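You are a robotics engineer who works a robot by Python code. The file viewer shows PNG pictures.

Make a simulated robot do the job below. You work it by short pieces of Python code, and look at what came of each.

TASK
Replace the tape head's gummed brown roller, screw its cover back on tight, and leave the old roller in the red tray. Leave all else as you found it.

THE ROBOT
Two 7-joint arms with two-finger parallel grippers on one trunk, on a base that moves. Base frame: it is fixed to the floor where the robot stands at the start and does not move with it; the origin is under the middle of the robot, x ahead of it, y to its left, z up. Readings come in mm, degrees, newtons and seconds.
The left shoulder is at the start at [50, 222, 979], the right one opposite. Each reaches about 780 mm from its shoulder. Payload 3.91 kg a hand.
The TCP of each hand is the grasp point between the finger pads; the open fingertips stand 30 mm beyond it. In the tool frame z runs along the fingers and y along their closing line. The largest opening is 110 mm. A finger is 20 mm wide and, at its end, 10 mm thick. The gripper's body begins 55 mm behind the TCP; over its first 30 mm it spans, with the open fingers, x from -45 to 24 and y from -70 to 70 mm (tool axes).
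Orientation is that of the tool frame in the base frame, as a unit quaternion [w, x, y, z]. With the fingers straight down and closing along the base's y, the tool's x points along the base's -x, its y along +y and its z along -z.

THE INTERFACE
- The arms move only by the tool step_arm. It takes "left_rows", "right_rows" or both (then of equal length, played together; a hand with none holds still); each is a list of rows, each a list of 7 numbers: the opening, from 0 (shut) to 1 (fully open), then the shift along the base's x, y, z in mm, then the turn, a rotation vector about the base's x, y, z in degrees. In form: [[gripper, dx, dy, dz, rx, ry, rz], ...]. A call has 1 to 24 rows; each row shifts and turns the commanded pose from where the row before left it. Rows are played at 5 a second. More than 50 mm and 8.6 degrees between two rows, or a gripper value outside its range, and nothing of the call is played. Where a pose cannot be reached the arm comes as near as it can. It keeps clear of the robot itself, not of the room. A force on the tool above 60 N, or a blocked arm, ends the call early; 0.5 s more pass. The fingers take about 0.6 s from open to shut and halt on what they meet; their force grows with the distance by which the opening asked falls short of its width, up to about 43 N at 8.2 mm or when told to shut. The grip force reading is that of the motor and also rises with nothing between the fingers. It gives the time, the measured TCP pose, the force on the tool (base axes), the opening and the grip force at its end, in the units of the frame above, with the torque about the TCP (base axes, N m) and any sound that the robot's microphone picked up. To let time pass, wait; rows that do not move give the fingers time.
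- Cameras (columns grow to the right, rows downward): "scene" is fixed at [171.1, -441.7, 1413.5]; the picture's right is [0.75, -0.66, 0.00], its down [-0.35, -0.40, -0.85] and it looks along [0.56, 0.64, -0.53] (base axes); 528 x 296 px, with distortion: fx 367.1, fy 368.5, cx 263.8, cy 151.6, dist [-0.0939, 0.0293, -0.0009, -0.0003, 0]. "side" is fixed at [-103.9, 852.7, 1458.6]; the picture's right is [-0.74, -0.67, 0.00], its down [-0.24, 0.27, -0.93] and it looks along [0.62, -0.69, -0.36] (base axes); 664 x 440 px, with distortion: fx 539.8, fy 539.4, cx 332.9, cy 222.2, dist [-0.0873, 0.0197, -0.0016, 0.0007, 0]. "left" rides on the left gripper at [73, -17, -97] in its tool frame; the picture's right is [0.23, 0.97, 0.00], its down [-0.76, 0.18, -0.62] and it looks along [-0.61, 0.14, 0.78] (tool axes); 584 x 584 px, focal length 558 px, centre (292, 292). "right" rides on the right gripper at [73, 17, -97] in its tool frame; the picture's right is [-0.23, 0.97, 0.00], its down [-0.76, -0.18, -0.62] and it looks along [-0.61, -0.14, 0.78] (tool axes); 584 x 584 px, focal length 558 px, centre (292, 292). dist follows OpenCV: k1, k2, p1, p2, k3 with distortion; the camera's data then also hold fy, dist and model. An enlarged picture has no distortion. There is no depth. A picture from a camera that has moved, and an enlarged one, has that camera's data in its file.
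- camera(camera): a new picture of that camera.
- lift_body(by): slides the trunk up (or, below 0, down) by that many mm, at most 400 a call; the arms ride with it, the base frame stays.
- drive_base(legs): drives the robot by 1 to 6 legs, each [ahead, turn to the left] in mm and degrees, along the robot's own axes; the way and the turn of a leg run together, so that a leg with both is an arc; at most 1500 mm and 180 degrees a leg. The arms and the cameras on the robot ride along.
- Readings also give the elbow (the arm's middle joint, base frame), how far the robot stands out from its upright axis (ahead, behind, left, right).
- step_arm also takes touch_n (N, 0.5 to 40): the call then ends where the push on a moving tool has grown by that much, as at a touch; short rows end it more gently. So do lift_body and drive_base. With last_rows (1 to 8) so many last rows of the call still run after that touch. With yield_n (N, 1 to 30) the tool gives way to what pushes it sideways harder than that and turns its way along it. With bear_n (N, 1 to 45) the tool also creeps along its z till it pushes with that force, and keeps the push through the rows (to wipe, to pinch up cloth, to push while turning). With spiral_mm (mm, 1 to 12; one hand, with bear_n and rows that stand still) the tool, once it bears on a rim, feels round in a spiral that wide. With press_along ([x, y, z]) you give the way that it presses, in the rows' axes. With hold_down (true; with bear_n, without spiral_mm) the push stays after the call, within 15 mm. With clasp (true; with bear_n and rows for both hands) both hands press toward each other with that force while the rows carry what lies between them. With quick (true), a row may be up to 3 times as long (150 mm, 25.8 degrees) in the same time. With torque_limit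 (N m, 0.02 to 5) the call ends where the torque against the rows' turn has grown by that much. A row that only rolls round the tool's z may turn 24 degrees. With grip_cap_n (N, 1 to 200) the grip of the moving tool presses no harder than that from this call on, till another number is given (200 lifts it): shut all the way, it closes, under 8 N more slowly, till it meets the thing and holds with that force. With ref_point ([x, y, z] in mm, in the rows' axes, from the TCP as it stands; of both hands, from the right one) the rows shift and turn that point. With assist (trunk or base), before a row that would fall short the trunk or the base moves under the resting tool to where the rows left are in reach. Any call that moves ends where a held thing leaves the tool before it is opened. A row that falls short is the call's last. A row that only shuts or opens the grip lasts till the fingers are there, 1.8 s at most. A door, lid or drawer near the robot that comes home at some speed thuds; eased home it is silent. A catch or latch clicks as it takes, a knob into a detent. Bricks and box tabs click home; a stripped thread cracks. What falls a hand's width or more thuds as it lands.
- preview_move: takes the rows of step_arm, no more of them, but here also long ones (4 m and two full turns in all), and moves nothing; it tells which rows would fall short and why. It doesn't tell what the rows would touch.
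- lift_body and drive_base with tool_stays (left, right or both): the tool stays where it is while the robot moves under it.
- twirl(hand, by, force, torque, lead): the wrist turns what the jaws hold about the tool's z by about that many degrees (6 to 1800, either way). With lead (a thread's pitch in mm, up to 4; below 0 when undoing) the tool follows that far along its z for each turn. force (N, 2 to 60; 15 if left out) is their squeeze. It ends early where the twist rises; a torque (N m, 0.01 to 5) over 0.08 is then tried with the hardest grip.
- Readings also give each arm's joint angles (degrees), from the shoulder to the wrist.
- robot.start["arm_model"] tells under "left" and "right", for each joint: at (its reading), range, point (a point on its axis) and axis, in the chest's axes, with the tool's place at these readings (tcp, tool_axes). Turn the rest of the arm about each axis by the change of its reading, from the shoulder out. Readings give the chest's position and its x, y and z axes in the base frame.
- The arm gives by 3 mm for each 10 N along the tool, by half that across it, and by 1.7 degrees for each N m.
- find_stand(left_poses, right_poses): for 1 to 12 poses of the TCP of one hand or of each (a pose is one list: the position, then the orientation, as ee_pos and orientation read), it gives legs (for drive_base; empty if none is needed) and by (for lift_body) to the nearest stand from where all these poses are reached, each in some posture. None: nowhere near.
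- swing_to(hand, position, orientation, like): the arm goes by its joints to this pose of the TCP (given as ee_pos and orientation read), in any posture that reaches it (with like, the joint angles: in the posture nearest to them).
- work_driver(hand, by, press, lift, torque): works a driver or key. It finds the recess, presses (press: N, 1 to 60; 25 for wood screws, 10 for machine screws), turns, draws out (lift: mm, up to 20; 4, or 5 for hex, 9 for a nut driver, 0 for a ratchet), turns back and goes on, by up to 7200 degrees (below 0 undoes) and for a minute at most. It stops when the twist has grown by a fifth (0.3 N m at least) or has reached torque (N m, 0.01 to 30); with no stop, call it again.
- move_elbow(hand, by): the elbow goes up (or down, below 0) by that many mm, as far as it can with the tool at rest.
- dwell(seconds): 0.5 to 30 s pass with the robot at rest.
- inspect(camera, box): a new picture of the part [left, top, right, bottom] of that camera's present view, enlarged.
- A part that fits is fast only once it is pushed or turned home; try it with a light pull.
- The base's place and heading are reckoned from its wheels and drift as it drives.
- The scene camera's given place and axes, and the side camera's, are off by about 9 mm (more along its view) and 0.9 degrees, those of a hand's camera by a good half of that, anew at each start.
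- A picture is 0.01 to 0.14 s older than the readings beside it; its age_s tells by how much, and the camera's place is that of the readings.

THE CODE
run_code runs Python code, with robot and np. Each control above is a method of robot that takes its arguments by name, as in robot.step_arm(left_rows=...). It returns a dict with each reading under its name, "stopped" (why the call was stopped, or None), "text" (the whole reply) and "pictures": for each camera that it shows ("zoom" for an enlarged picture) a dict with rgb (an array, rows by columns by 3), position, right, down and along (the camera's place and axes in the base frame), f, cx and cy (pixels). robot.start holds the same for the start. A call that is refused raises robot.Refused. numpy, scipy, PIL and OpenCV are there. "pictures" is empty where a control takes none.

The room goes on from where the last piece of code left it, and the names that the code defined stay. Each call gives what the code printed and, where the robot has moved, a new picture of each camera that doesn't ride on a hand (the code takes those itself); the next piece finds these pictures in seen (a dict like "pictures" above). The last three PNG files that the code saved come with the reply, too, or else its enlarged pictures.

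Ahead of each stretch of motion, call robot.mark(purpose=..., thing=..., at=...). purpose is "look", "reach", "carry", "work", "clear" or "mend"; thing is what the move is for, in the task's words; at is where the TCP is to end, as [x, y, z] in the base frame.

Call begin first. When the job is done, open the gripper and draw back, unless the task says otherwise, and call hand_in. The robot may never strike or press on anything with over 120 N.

Request:
begin()

```text
The code runs in /workdir/runs/start0.
clock: 0.0
left_ee_pos: [363.5, 173.7, 1073.9]
left_orientation: [0.0, -0.001, 1.0, -0.001]
left_force: [0.3, 0.1, -0.2]
left_moment: [-0.02, 0.02, -0.06]
left_gripper_width: 109.9
left_gripper_force: 0.0
left_joint angles: [128.6, 39.8, -85.0, 94.5, -55.3, 115.2, -115.8]
left_elbow: [239.0, 398.0, 1131.1]
right_ee_pos: [325.7, -102.7, 1055.4]
right_orientation: [0.0, 0.001, 1.0, 0.0]
right_force: [0.2, 0.3, 0.0]
right_moment: [0.01, -0.01, 0.03]
right_gripper_width: 109.8
right_gripper_force: 0.0
right_joint angles: [118.4, 30.1, -70.4, 101.6, -55.8, 115.2, -96.2]
right_elbow: [283.2, -354.5, 1113.5]
trunk travel left (down, up): [-221.0, 261.0]
robot x, y, heading: [-2.1, 0.7, 0.1]
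stands out: [410.0, 293.0, 461.0, 422.0]
chest position: [-0.3, 0.8, 980.2]
chest axes: [[1.0, 0.0, 0.0], [0.0, 1.0, 0.0], [0.0, 0.0, 1.0]]
at 0 s; pictures: scene, side
```

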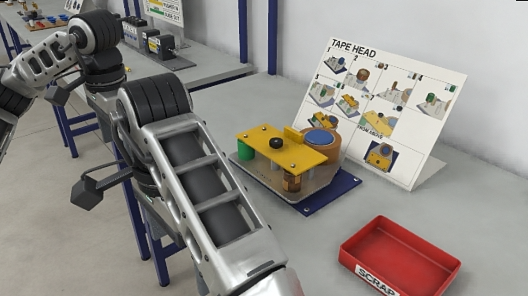

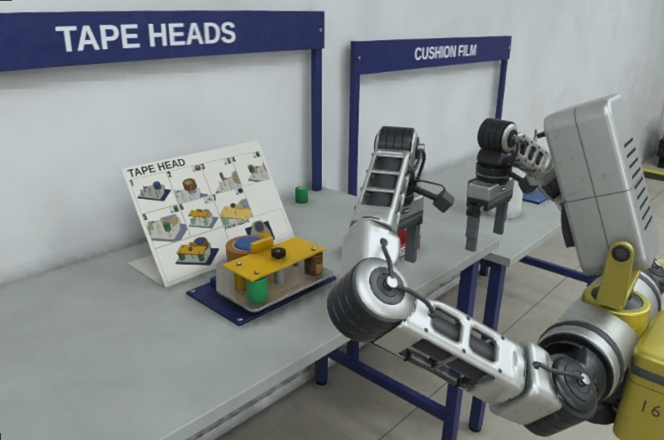

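```python
from PIL import Image
import json
def sv(p,name,scale=1):
    im=Image.fromarray(p['rgb'])
    if scale!=1: im=im.resize((int(im.width*scale),int(im.height*scale)),Image.LANCZOS)
    im.save(name)
print(robot.start.keys())
print(robot.start['arm_model'])
r=robot.inspect(camera='scene',box=[290,30,470,200]);z1=r['pictures']['zoom'];sv(z1,'a.png');print(z1['rgb'].shape, {k:v for k,v in z1.items() if k!='rgb'})
r=robot.inspect(camera='scene',box=[220,105,370,225]);z2=r['pictures']['zoom'];sv(z2,'b.png')
r=robot.inspect(camera='side',box=[180,210,350,330]);z3=r['pictures']['zoom'];sv(z3,'c.png')
```

```text
dict_keys(['stopped', 'text', 'clock', 'left_ee_pos', 'left_orientation', 'left_force', 'left_moment', 'left_gripper_width', 'left_gripper_force', 'left_joint angles', 'left_elbow', 'right_ee_pos', 'right_orientation', 'right_force', 'right_moment', 'right_gripper_width', 'right_gripper_force', 'right_joint angles', 'right_elbow', 'trunk travel left (down, up)', 'robot x, y, heading', 'stands out', 'chest position', 'chest axes', 'pictures', 'arm_model'])
{'left': {'at': [128.6, 39.76, -85.04, 94.54, -55.3, 115.16, -115.81], 'range': [[-66.0, 170.0], [-23.0, 147.0], [-147.0, 147.0], [2.0, 144.0], [-164.0, 164.0], [-115.0, 115.0], [-172.0, 172.0]], 'point': [[50.0, 157.8, 0.0], [50.0, 222.2, 0.0], [103.6, 279.3, 42.8], [237.7, 397.2, 152.0], [286.8, 333.8, 201.6], [364.1, 174.3, 284.9], [364.1, 174.3, 229.9]], 'axis': [[0.0, -1.0, 0.0], [-0.6239, 0.0, 0.7815], [-0.6008, -0.6395, -0.4796], [0.6648, -0.0665, -0.7441], [-0.3951, 0.814, -0.4257], [0.8997, 0.4365, -0.0003], [0.0, 0.0007, 1.0]], 'slides': [False, False, False, False, False, False, False], 'tcp': [364.1, 174.2, 94.9], 'tool_axes': [[-1.0, -0.0011, 0.0], [-0.0011, 1.0, -0.0007], [0.0, -0.0007, -1.0]]},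 'right': {'at': [118.4, 30.13, -70.35, 101.62, -55.84, 115.16, -96.16], 'range': [[-66.0, 170.0], [-23.0, 147.0], [-147.0, 147.0], [2.0, 144.0], [-164.0, 164.0], [-115.0, 115.0], [-172.0, 172.0]], 'point': [[50.0, -157.8, 0.0], [50.0, -222.2, 0.0], [117.9, -267.1, 36.7], [281.5, -355.3, 132.8], [306.4, -279.0, 182.4], [325.5, -103.0, 266.0], [325.5, -102.9, 211.0]], 'axis': [[0.0, -1.0, 0.0], [0.4757, 0.0, -0.8796], [0.7608, -0.5019, 0.4114], [-0.5964, -0.2908, 0.7482], [0.0975, 0.8989, 0.4271], [-0.9942, 0.1078, -0.0001], [0.0003, 0.0021, -1.0]], 'slides': [False, False, False, False, False, False, False], 'tcp': [325.6, -102.6, 76.0], 'tool_axes': [[-1.0, 0.0005, -0.0003], [0.0005, 1.0, 0.0021], [0.0003, 0.0021, -1.0]]}}
(296, 528, 3) {'position': array([ 171.1, -441.7, 1413.5]), 'right': array([ 0.7543, -0.6565,  0.    ]), 'down': array([-0.3464, -0.3981, -0.8494]), 'along': array([ 0.5576,  0.6408, -0.5277]), 'f': 619.8, 'cx': 61.0, 'cy': 211.9, 'age_s': 0.064}
at 0 s; pictures: a.png, b.png, c.png
```

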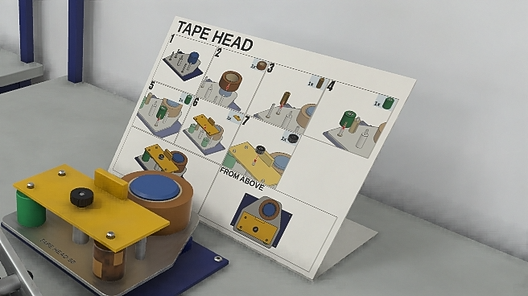

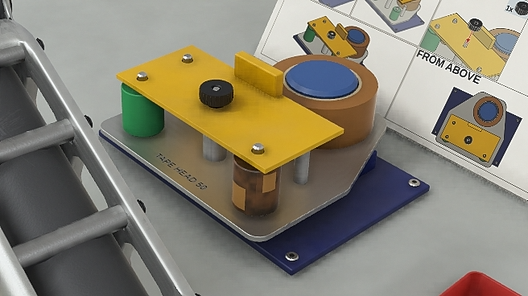

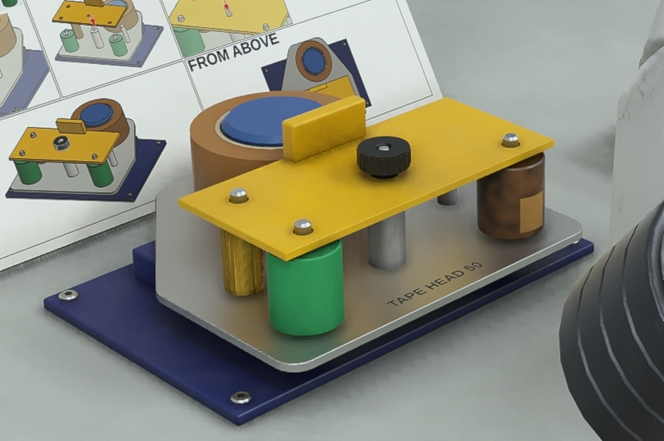

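```python
r=robot.inspect(camera='side',box=[115,135,305,295]);sv(r['pictures']['zoom'],'a.png',2)
r=robot.inspect(camera='side',box=[135,190,265,275]);sv(r['pictures']['zoom'],'b.png',2)
r=robot.inspect(camera='side',box=[270,160,450,280]);sv(r['pictures']['zoom'],'c.png',1.5)
```

```text
at 0 s; pictures: a.png, b.png, c.png
```

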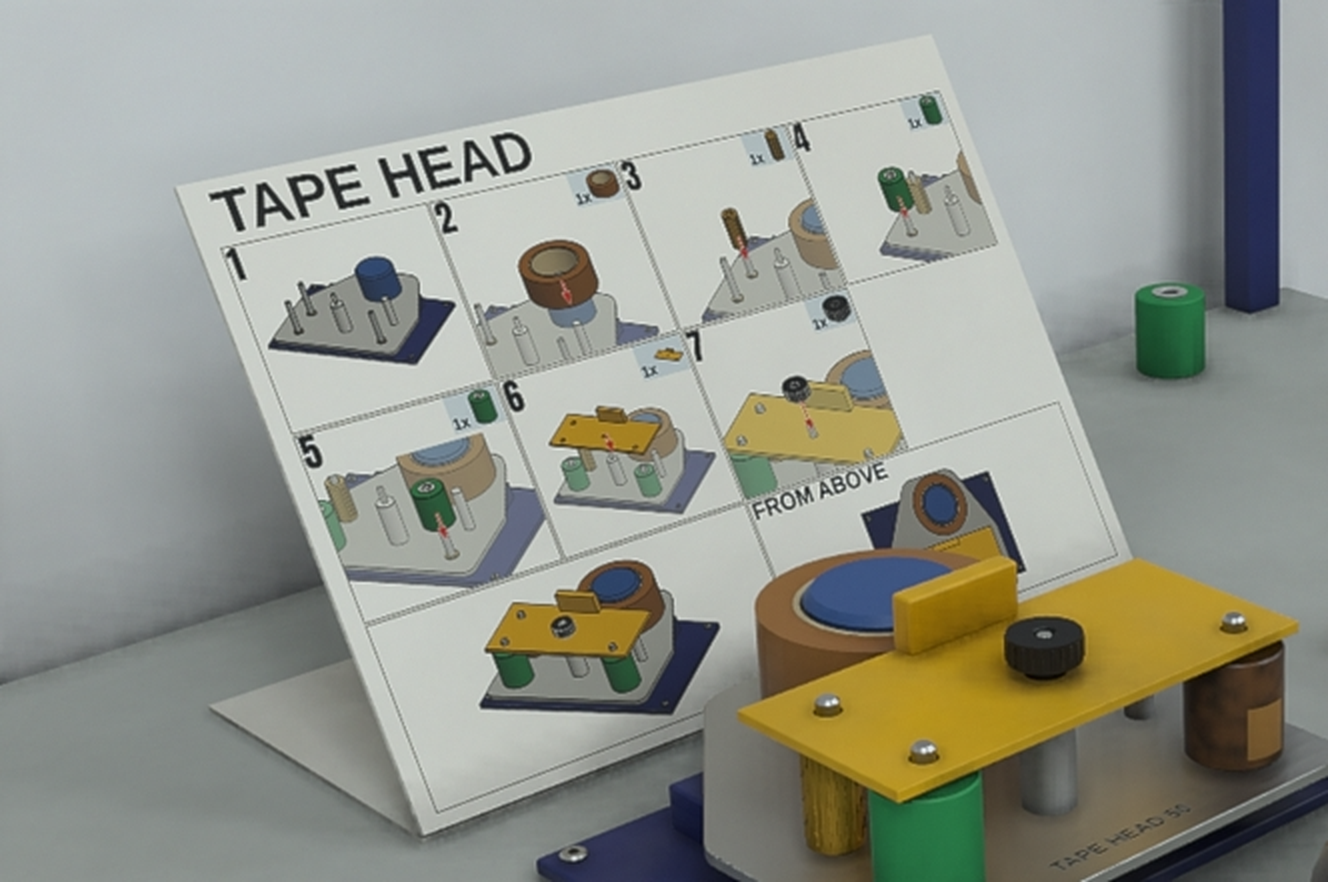

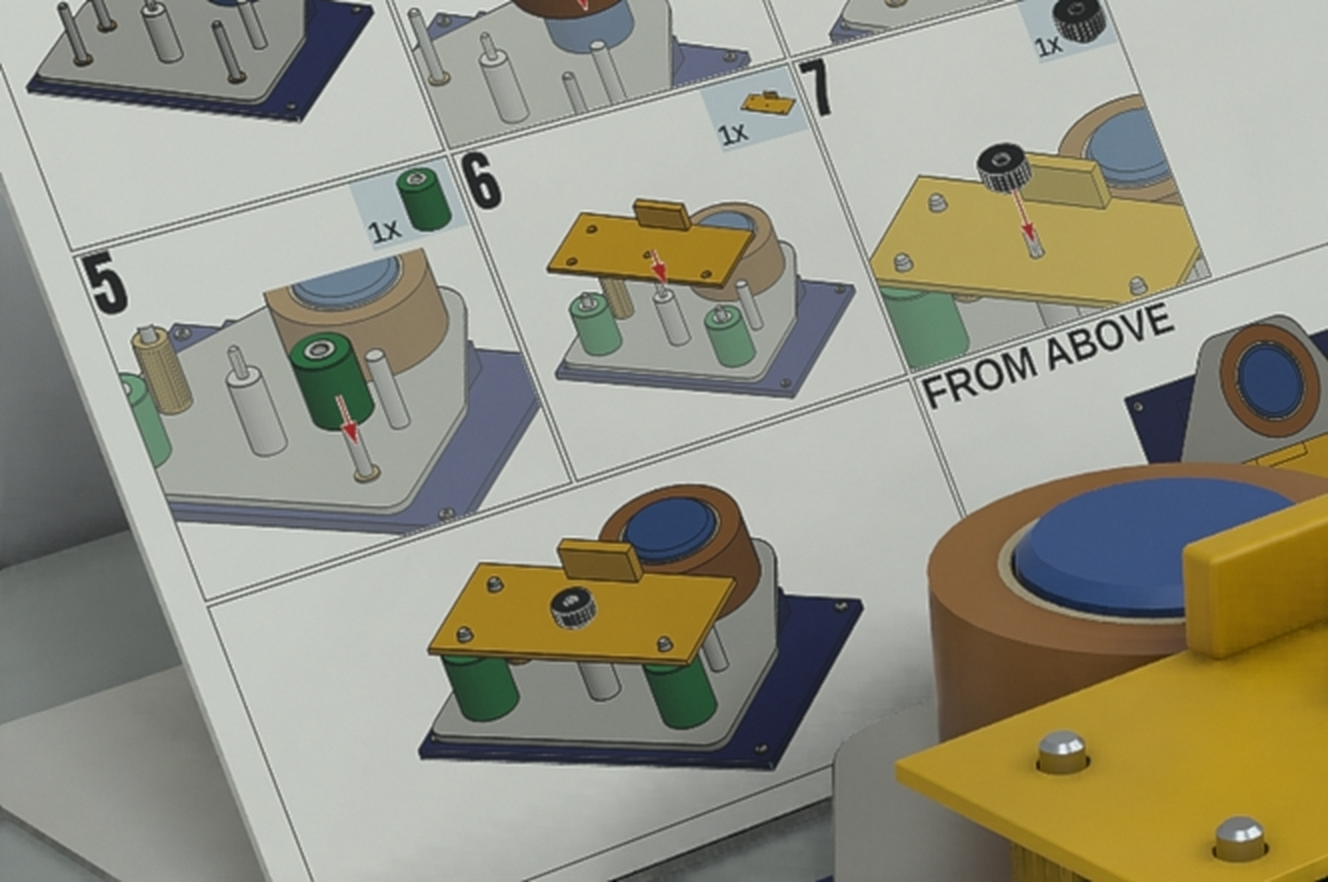

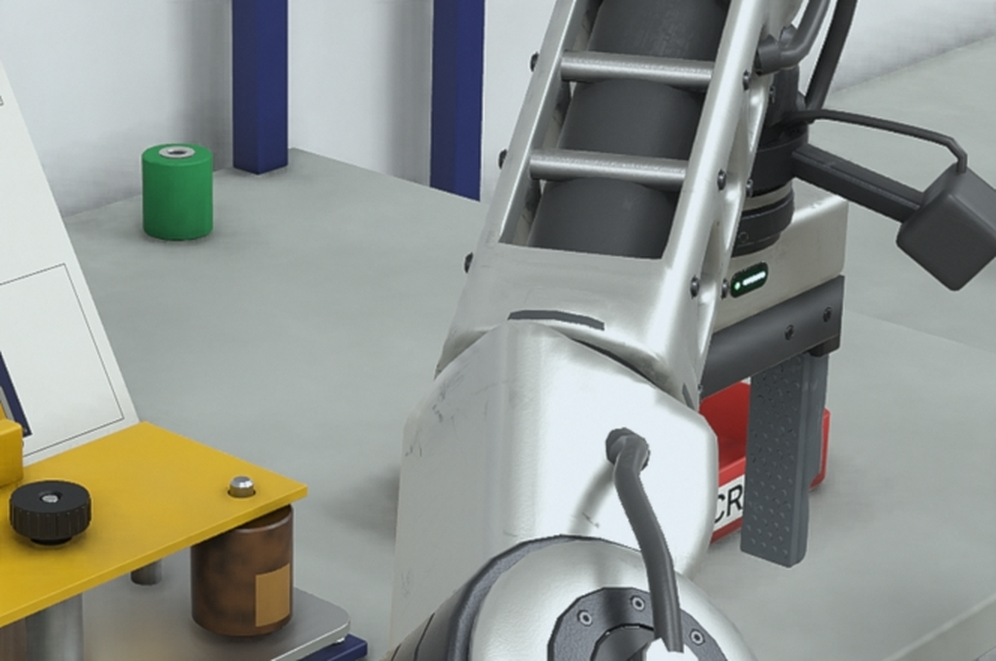

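```python
L0=robot.camera(camera='left')['pictures']['left'];sv(L0,'a.png')
R0=robot.camera(camera='right')['pictures']['right'];sv(R0,'b.png')
for p in (L0,R0): print({k:v for k,v in p.items() if k!='rgb'})
for k,p in robot.start['pictures'].items(): print({k:v for k,v in p.items() if k!='rgb'})
```

```text
{'position': array([ 290.9,  156.4, 1171.6]), 'right': array([-0.2268,  0.974 , -0.    ]), 'down': array([0.7622, 0.1775, 0.6226]), 'along': array([ 0.6064,  0.1412, -0.7825]), 'f': 558.3, 'cx': 292.0, 'cy': 292.0, 'age_s': 0.044}
{'position': array([ 252.3,  -84.7, 1152.4]), 'right': array([0.2275, 0.9737, 0.0031]), 'down': array([ 0.7612, -0.1799,  0.6231]), 'along': array([ 0.6072, -0.1394, -0.7822]), 'f': 558.3, 'cx': 292.0, 'cy': 292.0, 'age_s': 0.037}
{'position': array([ 171.1, -441.7, 1413.5]), 'right': array([ 0.7543, -0.6565,  0.    ]), 'down': array([-0.3464, -0.3981, -0.8494]), 'along': array([ 0.5576,  0.6408, -0.5277]), 'f': 367.1, 'cx': 263.8, 'cy': 151.6, 'fy': 368.5, 'dist': array([-0.0939,  0.0293, -0.0009, -0.0003,  0.    ]), 'model': 'radial', 'age_s': 0.064}
{'position': array([ 252.3,  -84.7, 1152.4]), 'right': array([0.2275, 0.9737, 0.0031]), 'down': array([ 0.7612, -0.1799,  0.6231]), 'along': array([ 0.6072, -0.1394, -0.7822]), 'f': 558.3, 'cx': 292.0, 'cy': 292.0, 'age_s': 0.037}
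{'position': array([ 290.9,  156.4, 1171.6]), 'right': array([-0.2268,  0.974 , -0.    ]), 'down': array([0.7622, 0.1775, 0.6226]), 'along': array([ 0.6064,  0.1412, -0.7825]), 'f': 558.3, 'cx': 292.0, 'cy': 292.0, 'age_s': 0.044}
{'position': array([-103.9,  852.7, 1458.6]), 'right': array([-0.7446, -0.6675,  0.    ]), 'down': array([-0.2427,  0.2707, -0.9316]), 'along': array([ 0.6218, -0.6937, -0.3635]), 'f': 539.8, 'cx': 332.9, 'cy': 222.2, 'fy': 539.4, 'dist': array([-0.0873,  0.0197, -0.0016,  0.0007,  0.    ]), 'model': 'radial', 'age_s': 0.116}
at 0 s; pictures: a.png, b.png
```

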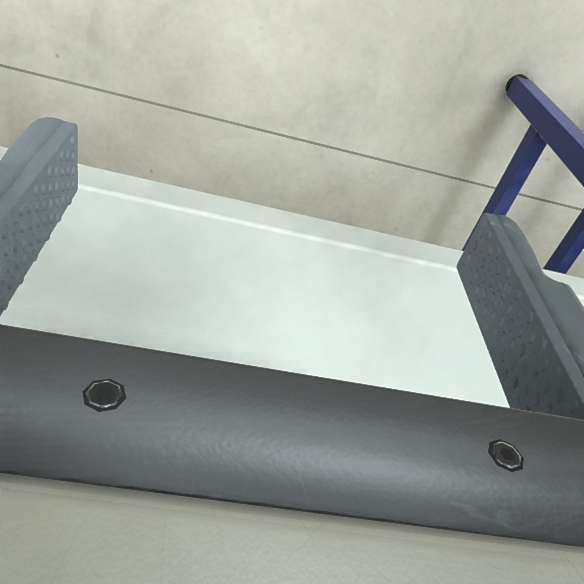

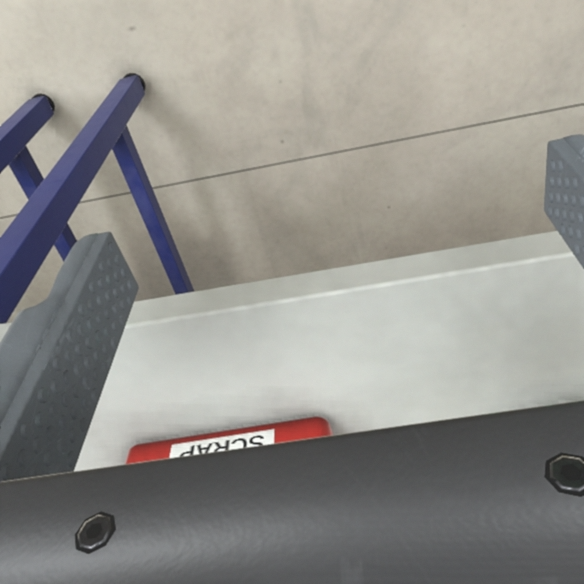

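```python
import cv2
from scipy.spatial.transform import Rotation as Rot
np.set_printoptions(precision=1,suppress=True,linewidth=150)
def ray(p,u,v):
    fy=p.get('fy',p['f'])
    if 'dist' in p and p['dist'] is not None:
        K=np.array([[p['f'],0,p['cx']],[0,fy,p['cy']],[0,0,1]])
        x,y=cv2.undistortPoints(np.array([[[u,v]]],float),K,np.array(p['dist'],float))[0,0]
    else: x,y=(u-p['cx'])/p['f'],(v-p['cy'])/fy
    d=np.array(p['along'])+x*np.array(p['right'])+y*np.array(p['down'])
    return np.array(p['position'],float),d/np.linalg.norm(d)
def tri(*obs):
    A=np.zeros((3,3));b=np.zeros(3);rs=[ray(*o) for o in obs]
    for o,d in rs:
        M=np.eye(3)-np.outer(d,d);A+=M;b+=M@o
    X=np.linalg.solve(A,b)
    return X,np.array([np.linalg.norm(np.cross(X-o,d)) for o,d in rs])
def onz(p,u,v,z):
    o,d=ray(p,u,v);return o+d*(z-o[2])/d[2]
def proj(p,X):
    d=np.array(X,float)-p['position'];z=d@p['along'];x=d@p['right']/z;y=d@p['down']/z
    if 'dist' in p:
        k1,k2,p1,p2,k3=p['dist'];r2=x*x+y*y;s=1+k1*r2+k2*r2*r2
        x,y=x*s+2*p1*x*y+p2*(r2+2*x*x),y*s+p1*(r2+2*y*y)+2*p2*x*y
    return np.array([p['cx']+p['f']*x,p['cy']+p.get('fy',p['f'])*y])
for n,a,b in [('nut',(215,87),(383,148)),('pinBrown',(258,146),(511,137)),('pinGreen',(141,74),(303,223)),('pinBrass',(186,57),(238,191)),('FL',(116,76),(284,254)),('FR',(266,171),(556,141)),('BR',(344,130),(449,97)),('BL',(190,45),(178,200)),('hub',(322,78),(276,115)),('baseFR',(291,272),(594,243)),('baseFL',(99,132),(239,421)),('tabFLtop',(235,57),(291,126)),('tabFRtop',(274,76),(366,99))]:
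    print(n,*tri((z2,*a),(z3,*b)))
S=robot.start['pictures']['scene'];D=robot.start['pictures']['side']
r=robot.inspect(camera='scene',box=[232,117,332,173]);z4=r['pictures']['zoom'];sv(z4,'a.png',2)
r=robot.inspect(camera='side',box=[218,225,329,299]);z5=r['pictures']['zoom'];sv(z5,'b.png',2)
r=robot.inspect(camera='scene',box=[328,184,528,296]);z6=r['pictures']['zoom'];sv(z6,'c.png',2)
```

```text
nut [705.8 126.6 965.8] [3.8 3.8]
pinBrown [681.2  39.7 950.8] [4.8 4.8]
pinGreen [679.7 212.3 955. ] [4.7 4.7]
pinBrass [740.6 210.3 954.8] [4.8 4.8]
FL [666.1 237.3 948.4] [6. 6.]
FR [666.1  13.7 943.6] [5.1 5.1]
BR [768.3   9.9 945.1] [3.8 3.8]
BL [767.3 234.7 949.9] [3.9 3.9]
hub [839.3 100.2 939.3] [5.1 5.1]
baseFR [666.4 -26.6 853.1] [8. 8.]
baseFL [666.6 275.7 858.3] [6. 6.]
tabFLtop [758.8 152.9 972. ] [5.2 5.2]
tabFRtop [756.2  94.4 973.6] [3.8 3.8]
at 0 s; pictures: a.png, b.png, c.png
```

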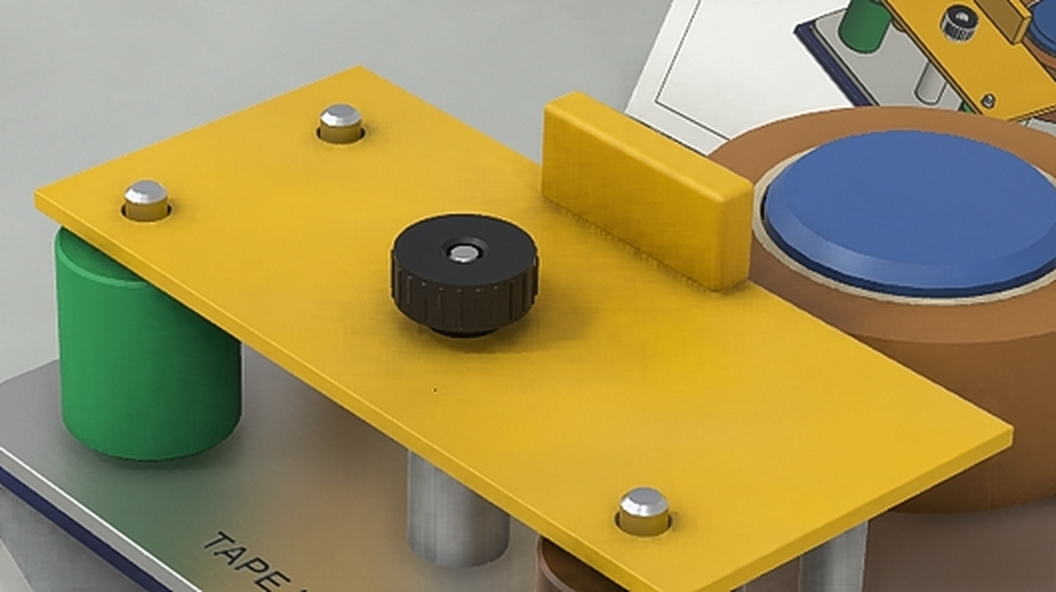

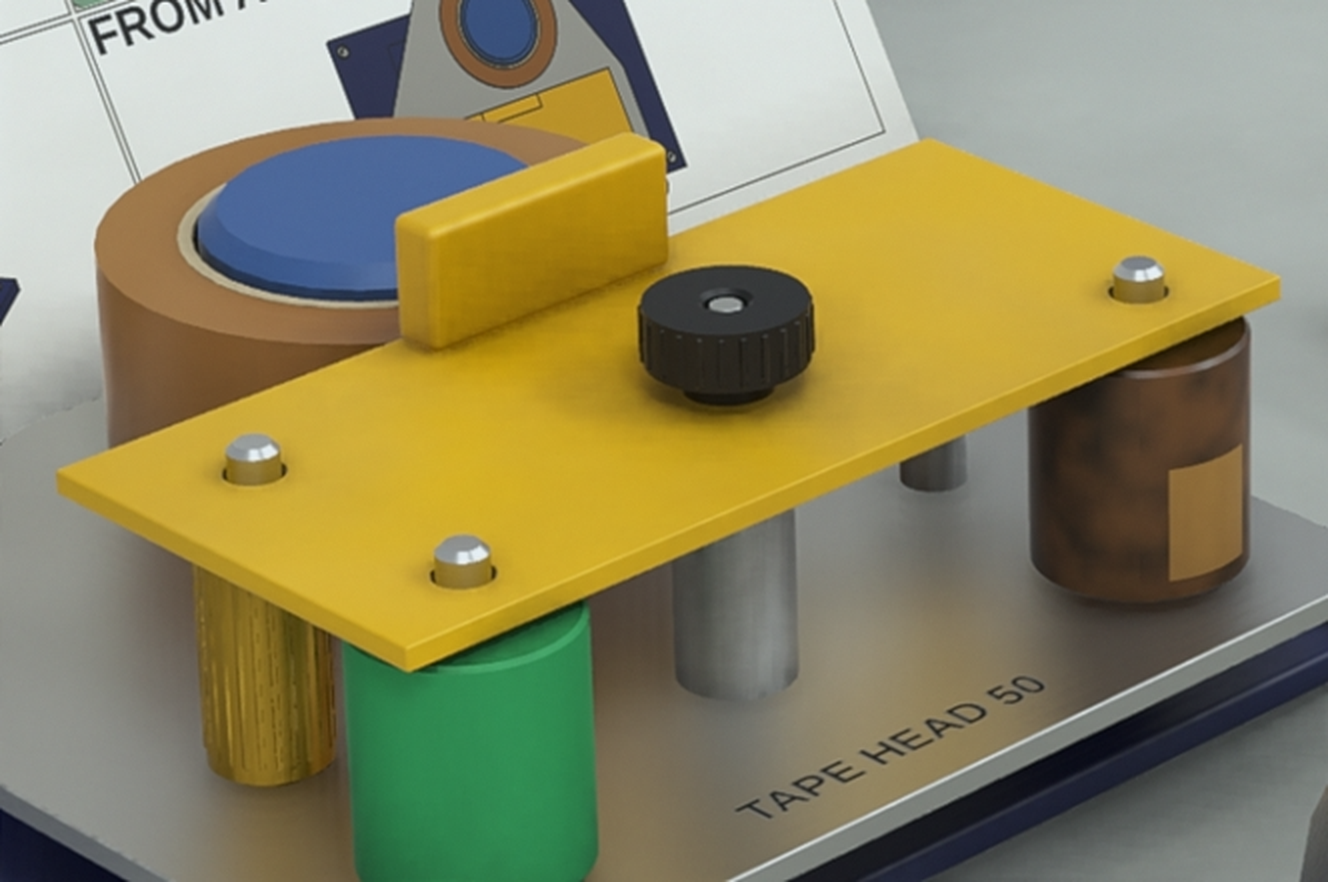

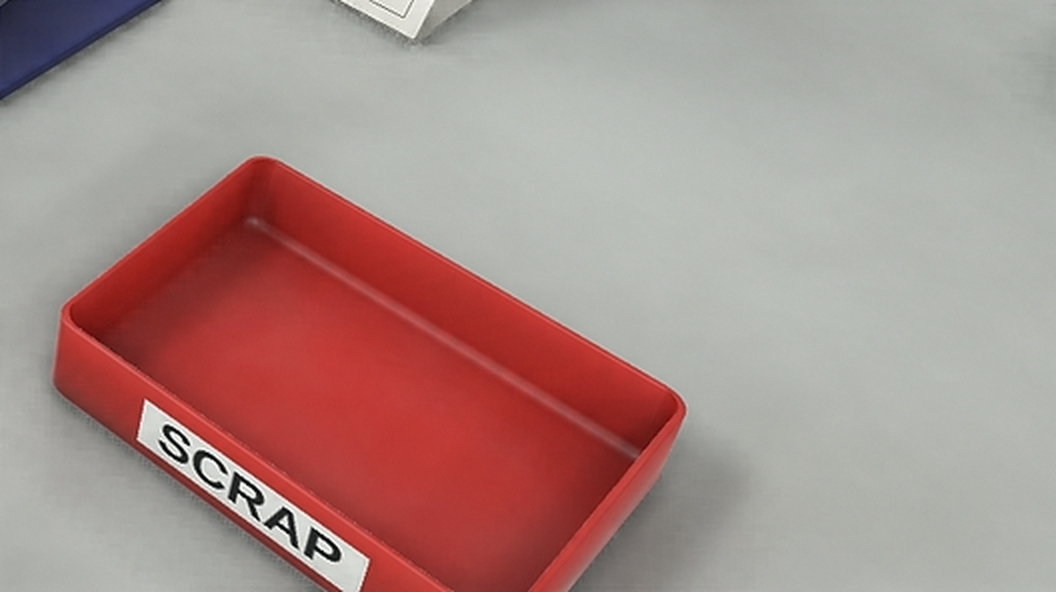

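```python
r=robot.inspect(camera='side',box=[265,168,345,221]);z7=r['pictures']['zoom'];sv(z7,'a.png',1.5)
for zt in (845,850,855):
    print(zt,'roller',onz(D,302,201,zt),'edge',onz(D,200,425,zt),onz(D,497,243,zt),'scene edge',onz(S,175,240,zt), 'card',onz(S,409,192,zt),onz(S,447,164,zt),onz(D,166,287,zt),onz(D,128,263,zt))
print('tray',[onz(z6,u/2,v/2,890) for u,v in [(260,155),(62,315),(688,405)]],onz(z6,28,195,850))
print('right cam edge',onz(R0,140,322,850),onz(R0,560,255,850),'tray',onz(R0,130,446,850),onz(R0,328,418,850))
print('left cam edge',onz(L0,82,187,850),onz(L0,455,268,850))
print('legs',onz(L0,516,85,0),onz(R0,133,85,0),onz(R0,40,105,0))
r=robot.inspect(camera='side',box=[0,200,360,440]);sv(r['pictures']['zoom'],'b.png',1.5)
r=robot.inspect(camera='side',box=[304,200,664,440]);sv(r['pictures']['zoom'],'c.png',1.5)
```

```text
845 roller [1161.3 -397.7  845. ] edge [505.3 493.3 845. ] [ 485.7 -509.4  845. ] scene edge [395.  104.3 845. ] card [ 922. -138.  845.] [1121.  -144.2  845. ] [957.9 270.7 845. ] [1150.7  266.3  845. ]
850 roller [1151.  -387.5  850. ] edge [500.3 496.2 850. ] [ 480.9 -498.3  850. ] scene edge [393.1  99.5 850. ] card [ 915.4 -140.7  850. ] [1112.6 -146.8  850. ] [949.2 275.5 850. ] [1140.5  271.1  850. ]
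855 roller [1140.6 -377.3  855. ] edge [495.4 499.2 855. ] [ 476.1 -487.2  855. ] scene edge [391.1  94.7 855. ] card [ 908.8 -143.4  855. ] [1104.3 -149.4  855. ] [940.6 280.2 855. ] [1130.2  275.9  855. ]
tray [array([ 744.1, -161.4,  890. ]), array([ 607.2, -163.9,  890. ]), array([ 745.5, -342.5,  890. ])] [ 607.2 -166.4  850. ]
right cam edge [ 488.8 -251.8  850. ] [497.3  40.4 850. ] tray [ 623.9 -318.   850. ] [ 626.5 -140.   850. ]
left cam edge [486.9  64.  850. ] [492.5 322.5 850. ]
legs [560.1 695.4   0. ] [ 548.  -482.4    0. ] [ 542.1 -687.     0. ]
at 0 s; pictures: a.png, b.png, c.png
```

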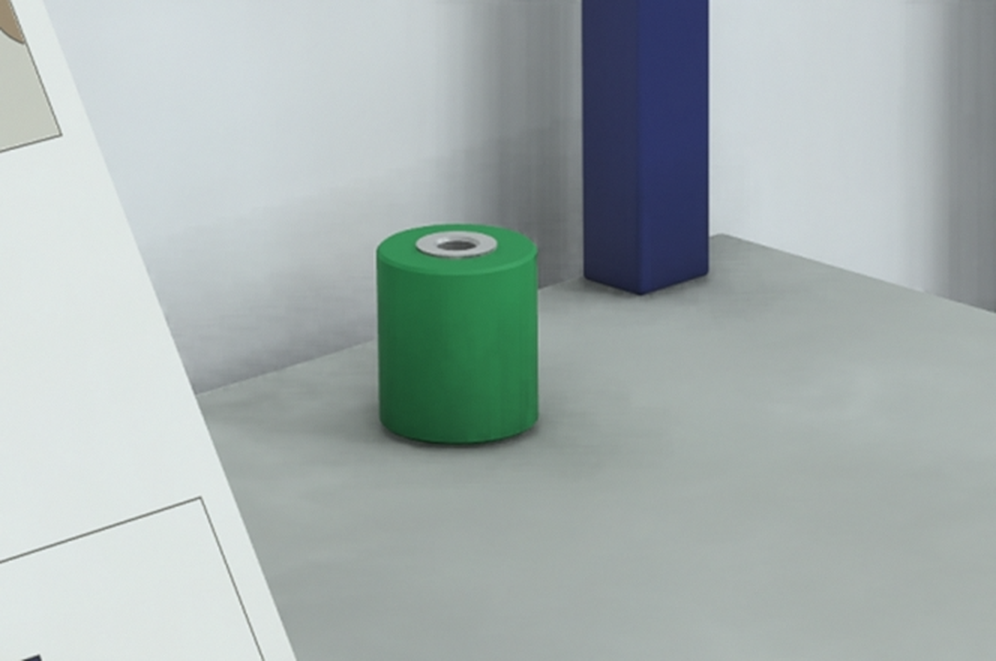

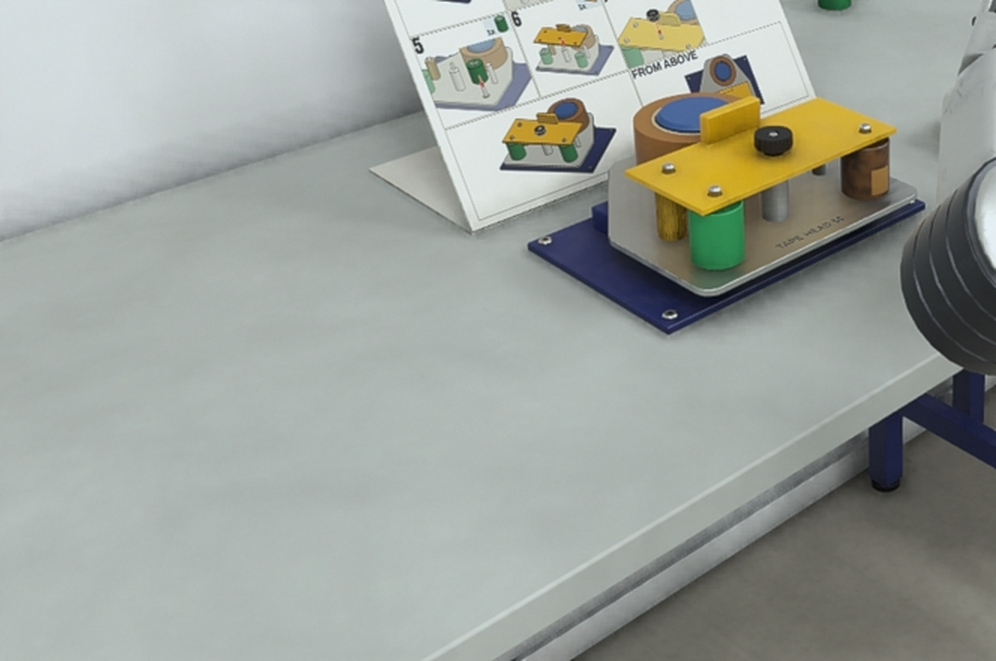

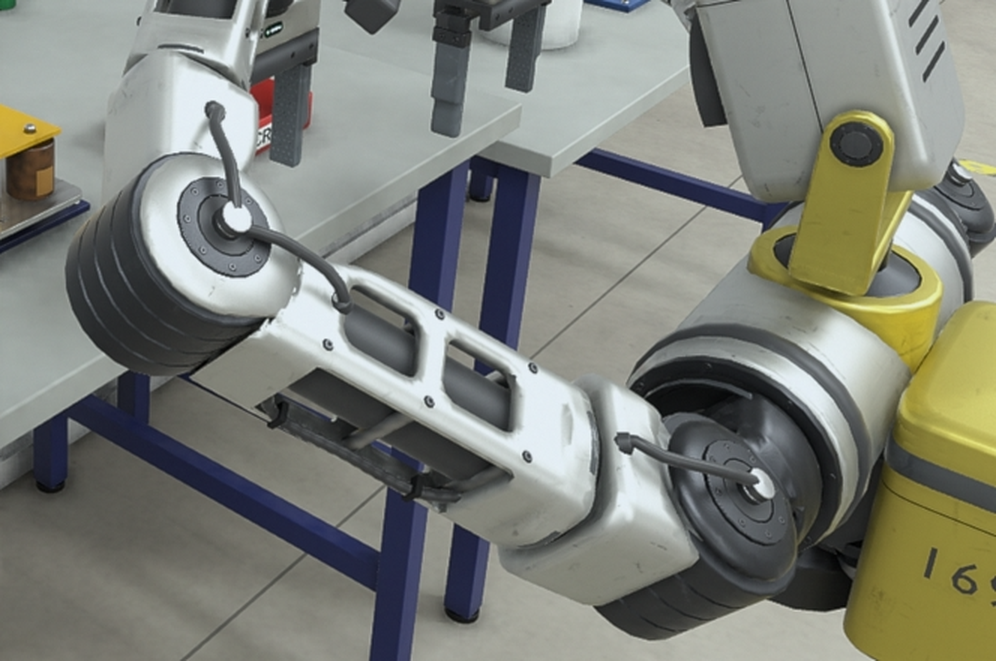

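```python
def q2R(q): return Rot.from_quat([q[1],q[2],q[3],q[0]])
def R2q(R):
    x,y,z,w=R.as_quat();return [float(w),float(x),float(y),float(z)]
RD=q2R([0,0,1,0])
def ori(yaw=0,tilt=0):
    # tilt>0: fingers lean outward along heading yaw
    return Rot.from_euler('z',yaw,degrees=True)*Rot.from_euler('y',-tilt,degrees=True)*RD
print(ori(0,45).as_matrix().round(2))
def pose(p,R): return [float(a) for a in p]+R2q(R)
print('roller',onz(z7,459/1.5,424/1.5,850),onz(z7,457/1.5,244/1.5,902))
for t in (0,30,45,60,80):
    r=robot.find_stand(right_poses=[pose([1140,-380,890],ori(0,t))])
    print(t,r['text'])
r=robot.find_stand(left_poses=[pose([706,127,980],ori())]);print(r['text'])
for t in (30,45,60):
    r=robot.find_stand(left_poses=[pose([706,127,980],ori()),pose([762,124,985],ori(-90))],right_poses=[pose([1140,-380,890],ori(0,t)),pose([681,40,930],ori(45,t))])
    print(t,r['text'])
r=robot.inspect(camera='side',box=[464,240,664,440]);sv(r['pictures']['zoom'],'c.png',1.5)
```

```text
[[-0.7  0.   0.7]
 [ 0.   1.   0. ]
 [-0.7  0.  -0.7]]
roller [1144.  -379.6  850. ] [1143.7 -380.1  902. ]
0 legs: None
by: None
30 legs: None
by: None
45 legs: [[0.0, -26.6], [335.4, 0.0], [0.0, 56.6]]
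by: 0.0
60 legs: [[0.0, -26.6], [335.4, 0.0], [0.0, 56.6]]
by: 0.0
80 legs: [[0.0, -26.6], [335.4, 0.0], [0.0, 56.6]]
by: 0.0
legs: [[0.0, -18.4], [237.2, 0.0], [0.0, 18.4]]
by: 0.0
30 legs: None
by: None
45 legs: [[0.0, -26.6], [335.4, 0.0], [0.0, 56.6]]
by: 100.0
60 legs: [[0.0, -26.6], [335.4, 0.0], [0.0, 56.6]]
by: 100.0
at 0 s; pictures: scene, side, c.png
```

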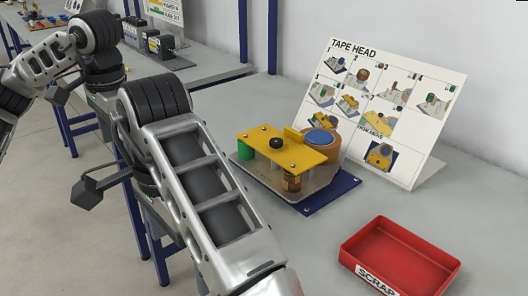

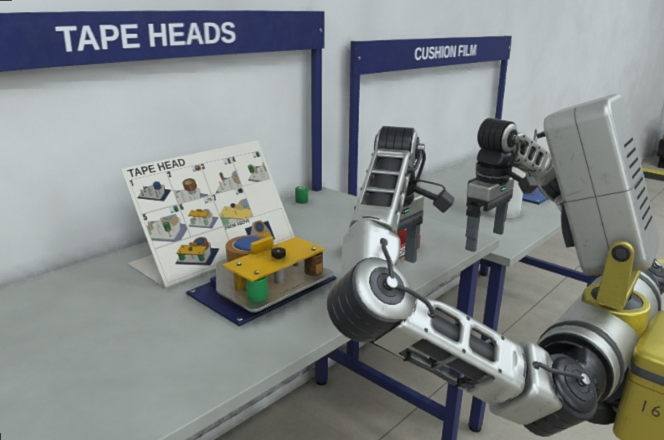

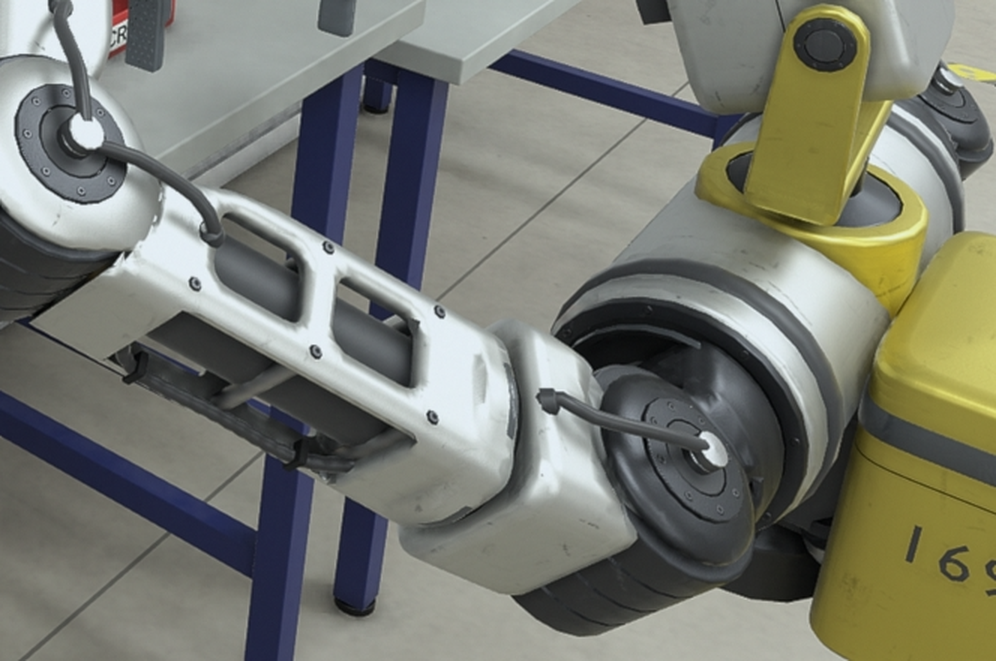

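```python
from scipy.optimize import least_squares
AM=robot.start['arm_model']
def fk(h,q):
    m=AM[h];R=np.eye(3);t=np.zeros(3);pts=[]
    for i in range(7):
        a=np.array(m['axis'][i]);a=a/np.linalg.norm(a);p=np.array(m['point'][i])
        pts.append(R@p+t)
        Ri=Rot.from_rotvec(a*np.radians(q[i]-m['at'][i])).as_matrix()
        t=R@(p-Ri@p)+t;R=R@Ri
    return R@np.array(m['tcp'])+t,R@np.array(m['tool_axes']).T,np.array(pts)
def ik(h,p,R,stand,q0):
    x,y,hd,z=stand;B=Rot.from_euler('z',hd,degrees=True)
    pl=B.inv().apply(np.array(p,float)-[x,y,z]);Rl=B.inv()*R
    rg=np.array(AM[h]['range']);q0=np.clip(q0,rg[:,0]+.5,rg[:,1]-.5)
    def f(q):
        P,M,_=fk(h,q);return np.r_[P-pl,200*(Rot.from_matrix(M)*Rl.inv()).as_rotvec(),0.01*(q-q0)]
    s=least_squares(f,q0,bounds=(rg[:,0],rg[:,1]))
    return s.x,np.linalg.norm(s.fun[:6]),B.apply(fk(h,s.x)[2][3])+[x,y,z]
st=(300,-120,30,1080)
q=np.array(AM['left']['at'])
for n,p,R in [('nut',[706,127,985],ori(0)),('nut-45',[706,127,985],ori(-45)),('nut-90',[706,127,985],ori(-90)),('tab',[762,124,980],ori(-90)),('tabup',[762,124,1040],ori(-90)),('away',[700,330,1040],ori(-90)),('nutdown',[600,250,880],ori(-45))]:
    q,e,el=ik('left',p,R,st,q);print(n,q,round(e,1),el)
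q=np.array(AM['right']['at'])
for n,p,R in [('old',[681,40,935],ori(20)),('oldup',[681,40,1020],ori(20)),('tray',[690,-220,900],ori(20)),('mid',[900,-350,1000],ori(0,30)),('new',[1144,-380,885],ori(-8,48)),('mid',[900,-350,1000],ori(0,48)),('mid',[750,-150,1020],ori(20,48)),('pin',[681,40,1000],ori(30,48)),('pin',[681,40,923],ori(30,48))]:
    q,e,el=ik('right',p,R,st,q);print(n,q,round(e,1),el)
FL=Rot.from_euler('z',180,degrees=True)
q=np.array(AM['right']['at']);q[6]+=180
for n,p,R in [('old',[681,40,935],ori(20)),('oldup',[681,40,1020],ori(20)),('tray',[690,-220,900],ori(20)),('mid',[900,-350,1000],ori(0,30)),('new',[1144,-380,885],ori(-8,48)),('mid',[900,-350,1000],ori(0,48)),('mid',[750,-150,1020],ori(20,48)),('pin',[681,40,1000],ori(30,48)),('pin',[681,40,923],ori(30,48))]:
    q,e,el=ik('right',p,R*FL,st,q);print('F',n,q,round(e,1),el)
print('guide post',tri((z5,933/2,476/2),(z2,302,178)),'centre post',tri((z5,736/2,675/2),(z2,213,153)))
print(robot.find_stand(right_poses=[pose([1144,-380,885],ori(-8,48)*FL),pose([681,40,923],ori(30,48)*FL),pose([690,-220,900],ori(20))],left_poses=[pose([706,127,985],ori()),pose([762,124,1040],ori(-90))])['text'])
```

```text
nut [ 105.9   11.6  -94.8   76.7  -74.5   92.1 -145.3] 0.0 [ 458.6  274.8 1159.1]
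nut-45 [  95.2   13.4  -79.4   87.   -90.   100.9 -172. ] 43.4 [ 460.5  286.9 1110.4]
nut-90 [ 148.3   -3.8 -147.   118.  -100.5   14.6 -172. ] 134.3 [ 394.7  155.9 1323.2]
tab [ 142.    -5.9 -147.   108.2 -101.8   14.5 -172. ] 146.0 [ 421.5  158.9 1302.1]
tabup [ 149.5   -4.8 -147.   110.  -100.6   11.8 -172. ] 163.6 [ 392.6  149.1 1326.1]
away [ 140.4   24.  -147.   115.  -120.    35.3 -172. ] 200.1 [ 340.4  288.3 1282.1]
nutdown [ 113.6   36.5 -122.5  113.7  -90.    67.6 -172. ] 54.1 [ 352.1  355.3 1169.9]
old [ 96.3  24.6 -89.  101.7 -83.6  92.3 -92.7] 0.0 [ 747.3 -240.6 1111. ]
oldup [104.4  23.1 -83.2  96.8 -75.1 100.5 -94.2] 0.0 [ 739.3 -236.8 1152.2]
tray [  94.4   81.1  -92.1  138.5  -87.9   91.  -112.7] 0.0 [ 656.5 -506.7 1084.3]
mid [ 101.3   92.9  -84.3  110.7 -106.5   85.5 -133.8] 0.0 [ 607.1 -543.6 1082.8]
new [  80.8   58.6  -89.2   43.5 -115.2   39.2 -142.8] 0.0 [ 723.3 -413.5 1052.9]
mid [  88.4  101.3  -78.6  123.1 -123.3   69.  -123.1] 0.0 [ 568.5 -562.9 1085. ]
mid [ 101.    70.4  -79.2  144.  -115.5   93.9  -99.6] 16.5 [ 691.4 -466.6 1106.3]
pin [  98.    26.1  -86.3  130.6 -127.   101.5  -80.6] 0.0 [ 747.5 -248.9 1119.4]
pin [  89.9   25.7  -96.8  131.1 -140.9   98.1  -75.7] 0.0 [ 749.6 -245.4 1077. ]
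F old [ 96.3  24.6 -89.1 101.7 -83.6  92.3  87.2] 0.0 [ 747.3 -240.6 1111. ]
F oldup [104.4  23.1 -83.2  96.7 -75.2 100.5  85.8] 0.0 [ 739.3 -236.7 1152.2]
F tray [ 94.4  81.1 -92.1 138.4 -87.9  91.   67.3] 0.0 [ 656.6 -506.6 1084.3]
F mid [ 101.3   92.9  -84.3  110.7 -106.5   85.5   46.2] 0.0 [ 607.1 -543.6 1082.8]
F new [  80.8   58.6  -89.2   43.5 -115.2   39.2   37.2] 0.0 [ 723.4 -413.3 1052.9]
F mid [  88.4  101.3  -78.6  123.1 -123.3   69.1   56.9] 0.0 [ 568.6 -562.9 1085. ]
F mid [ 101.    70.4  -79.2  144.  -115.5   93.9   80.4] 16.4 [ 691.4 -466.6 1106.3]
F pin [  98.    26.1  -86.3  130.6 -127.   101.5   99.4] 0.0 [ 747.5 -248.8 1119.5]
F pin [  89.9   25.7  -96.7  131.1 -140.9   98.1  104.3] 0.0 [ 749.6 -245.4 1077. ]
guide post (array([744.2,  36.7, 885.2]), array([4.2, 4.2])) centre post (array([705.5, 126.6, 887.5]), array([4.9, 4.9]))
legs: [[0.0, -26.6], [335.4, 0.0], [0.0, 56.6]]
by: 100.0
at 0 s; pictures: scene, side
```

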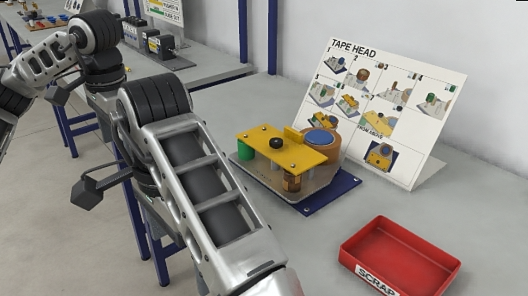

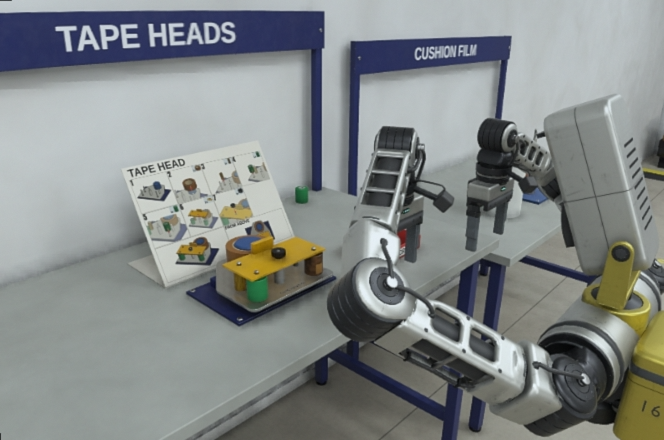

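```python
robot.mark(purpose='reach',thing="tape head's cover nut",at=[527,212,1174])
r=robot.lift_body(by=100);print(r['stopped'])
r=robot.drive_base(legs=[[0,-21.9],[325,0],[0,51.8]]);print(r['text'])
ST=r
```

```text
None
clock: 7.5
left_ee_pos: [526.7, 214.5, 1174.4]
left_orientation: [0.0, -0.262, 0.965, 0.0]
left_force: [0.4, -0.6, -0.2]
left_moment: [0.0, 0.02, 0.01]
left_gripper_width: 109.9
left_gripper_force: 0.0
left_joint angles: [128.7, 39.7, -85.1, 94.4, -55.2, 115.2, -115.9]
left_elbow: [303.5, 341.6, 1230.5]
right_ee_pos: [632.3, -44.8, 1154.9]
right_orientation: [-0.001, -0.262, 0.965, 0.001]
right_force: [-0.2, -0.7, 0.9]
right_moment: [-0.02, -0.02, 0.04]
right_gripper_width: 109.8
right_gripper_force: 0.0
right_joint angles: [118.4, 30.0, -70.2, 101.6, -55.8, 115.3, -96.0]
right_elbow: [722.9, -283.8, 1213.3]
trunk travel left (down, up): [-321.0, 162.0]
robot x, y, heading: [299.1, -114.9, 30.5]
stands out: [410.0, 293.0, 461.0, 421.0]
chest position: [299.2, -120.0, 1078.7]
chest axes: [[0.8633, 0.5048, 0.0], [-0.5048, 0.8633, 0.0002], [0.0002, -0.0002, 1.0]]
at 7 s; pictures: scene, side
```

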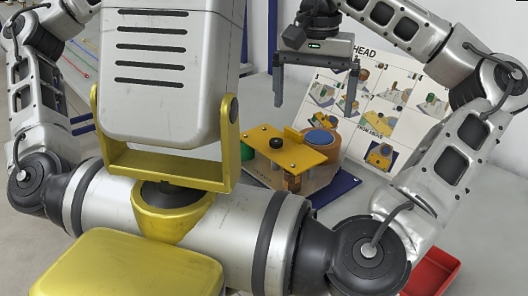

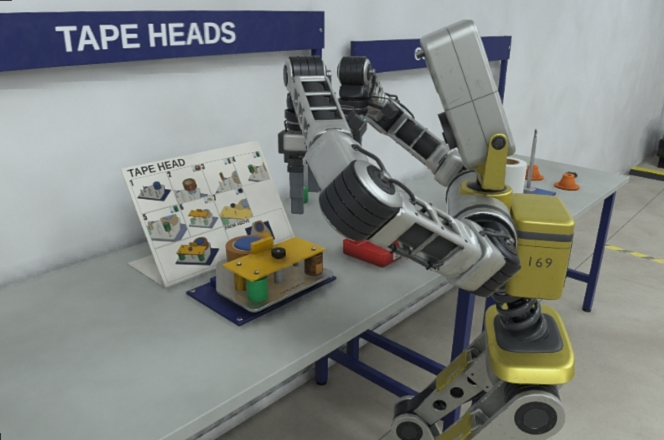

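```python
L1=robot.camera(camera='left')['pictures']['left'];sv(L1,'a.png',1.5)
R1=robot.camera(camera='right')['pictures']['right'];sv(R1,'b.png',2)
```

```text
at 7 s; pictures: a.png, b.png
```

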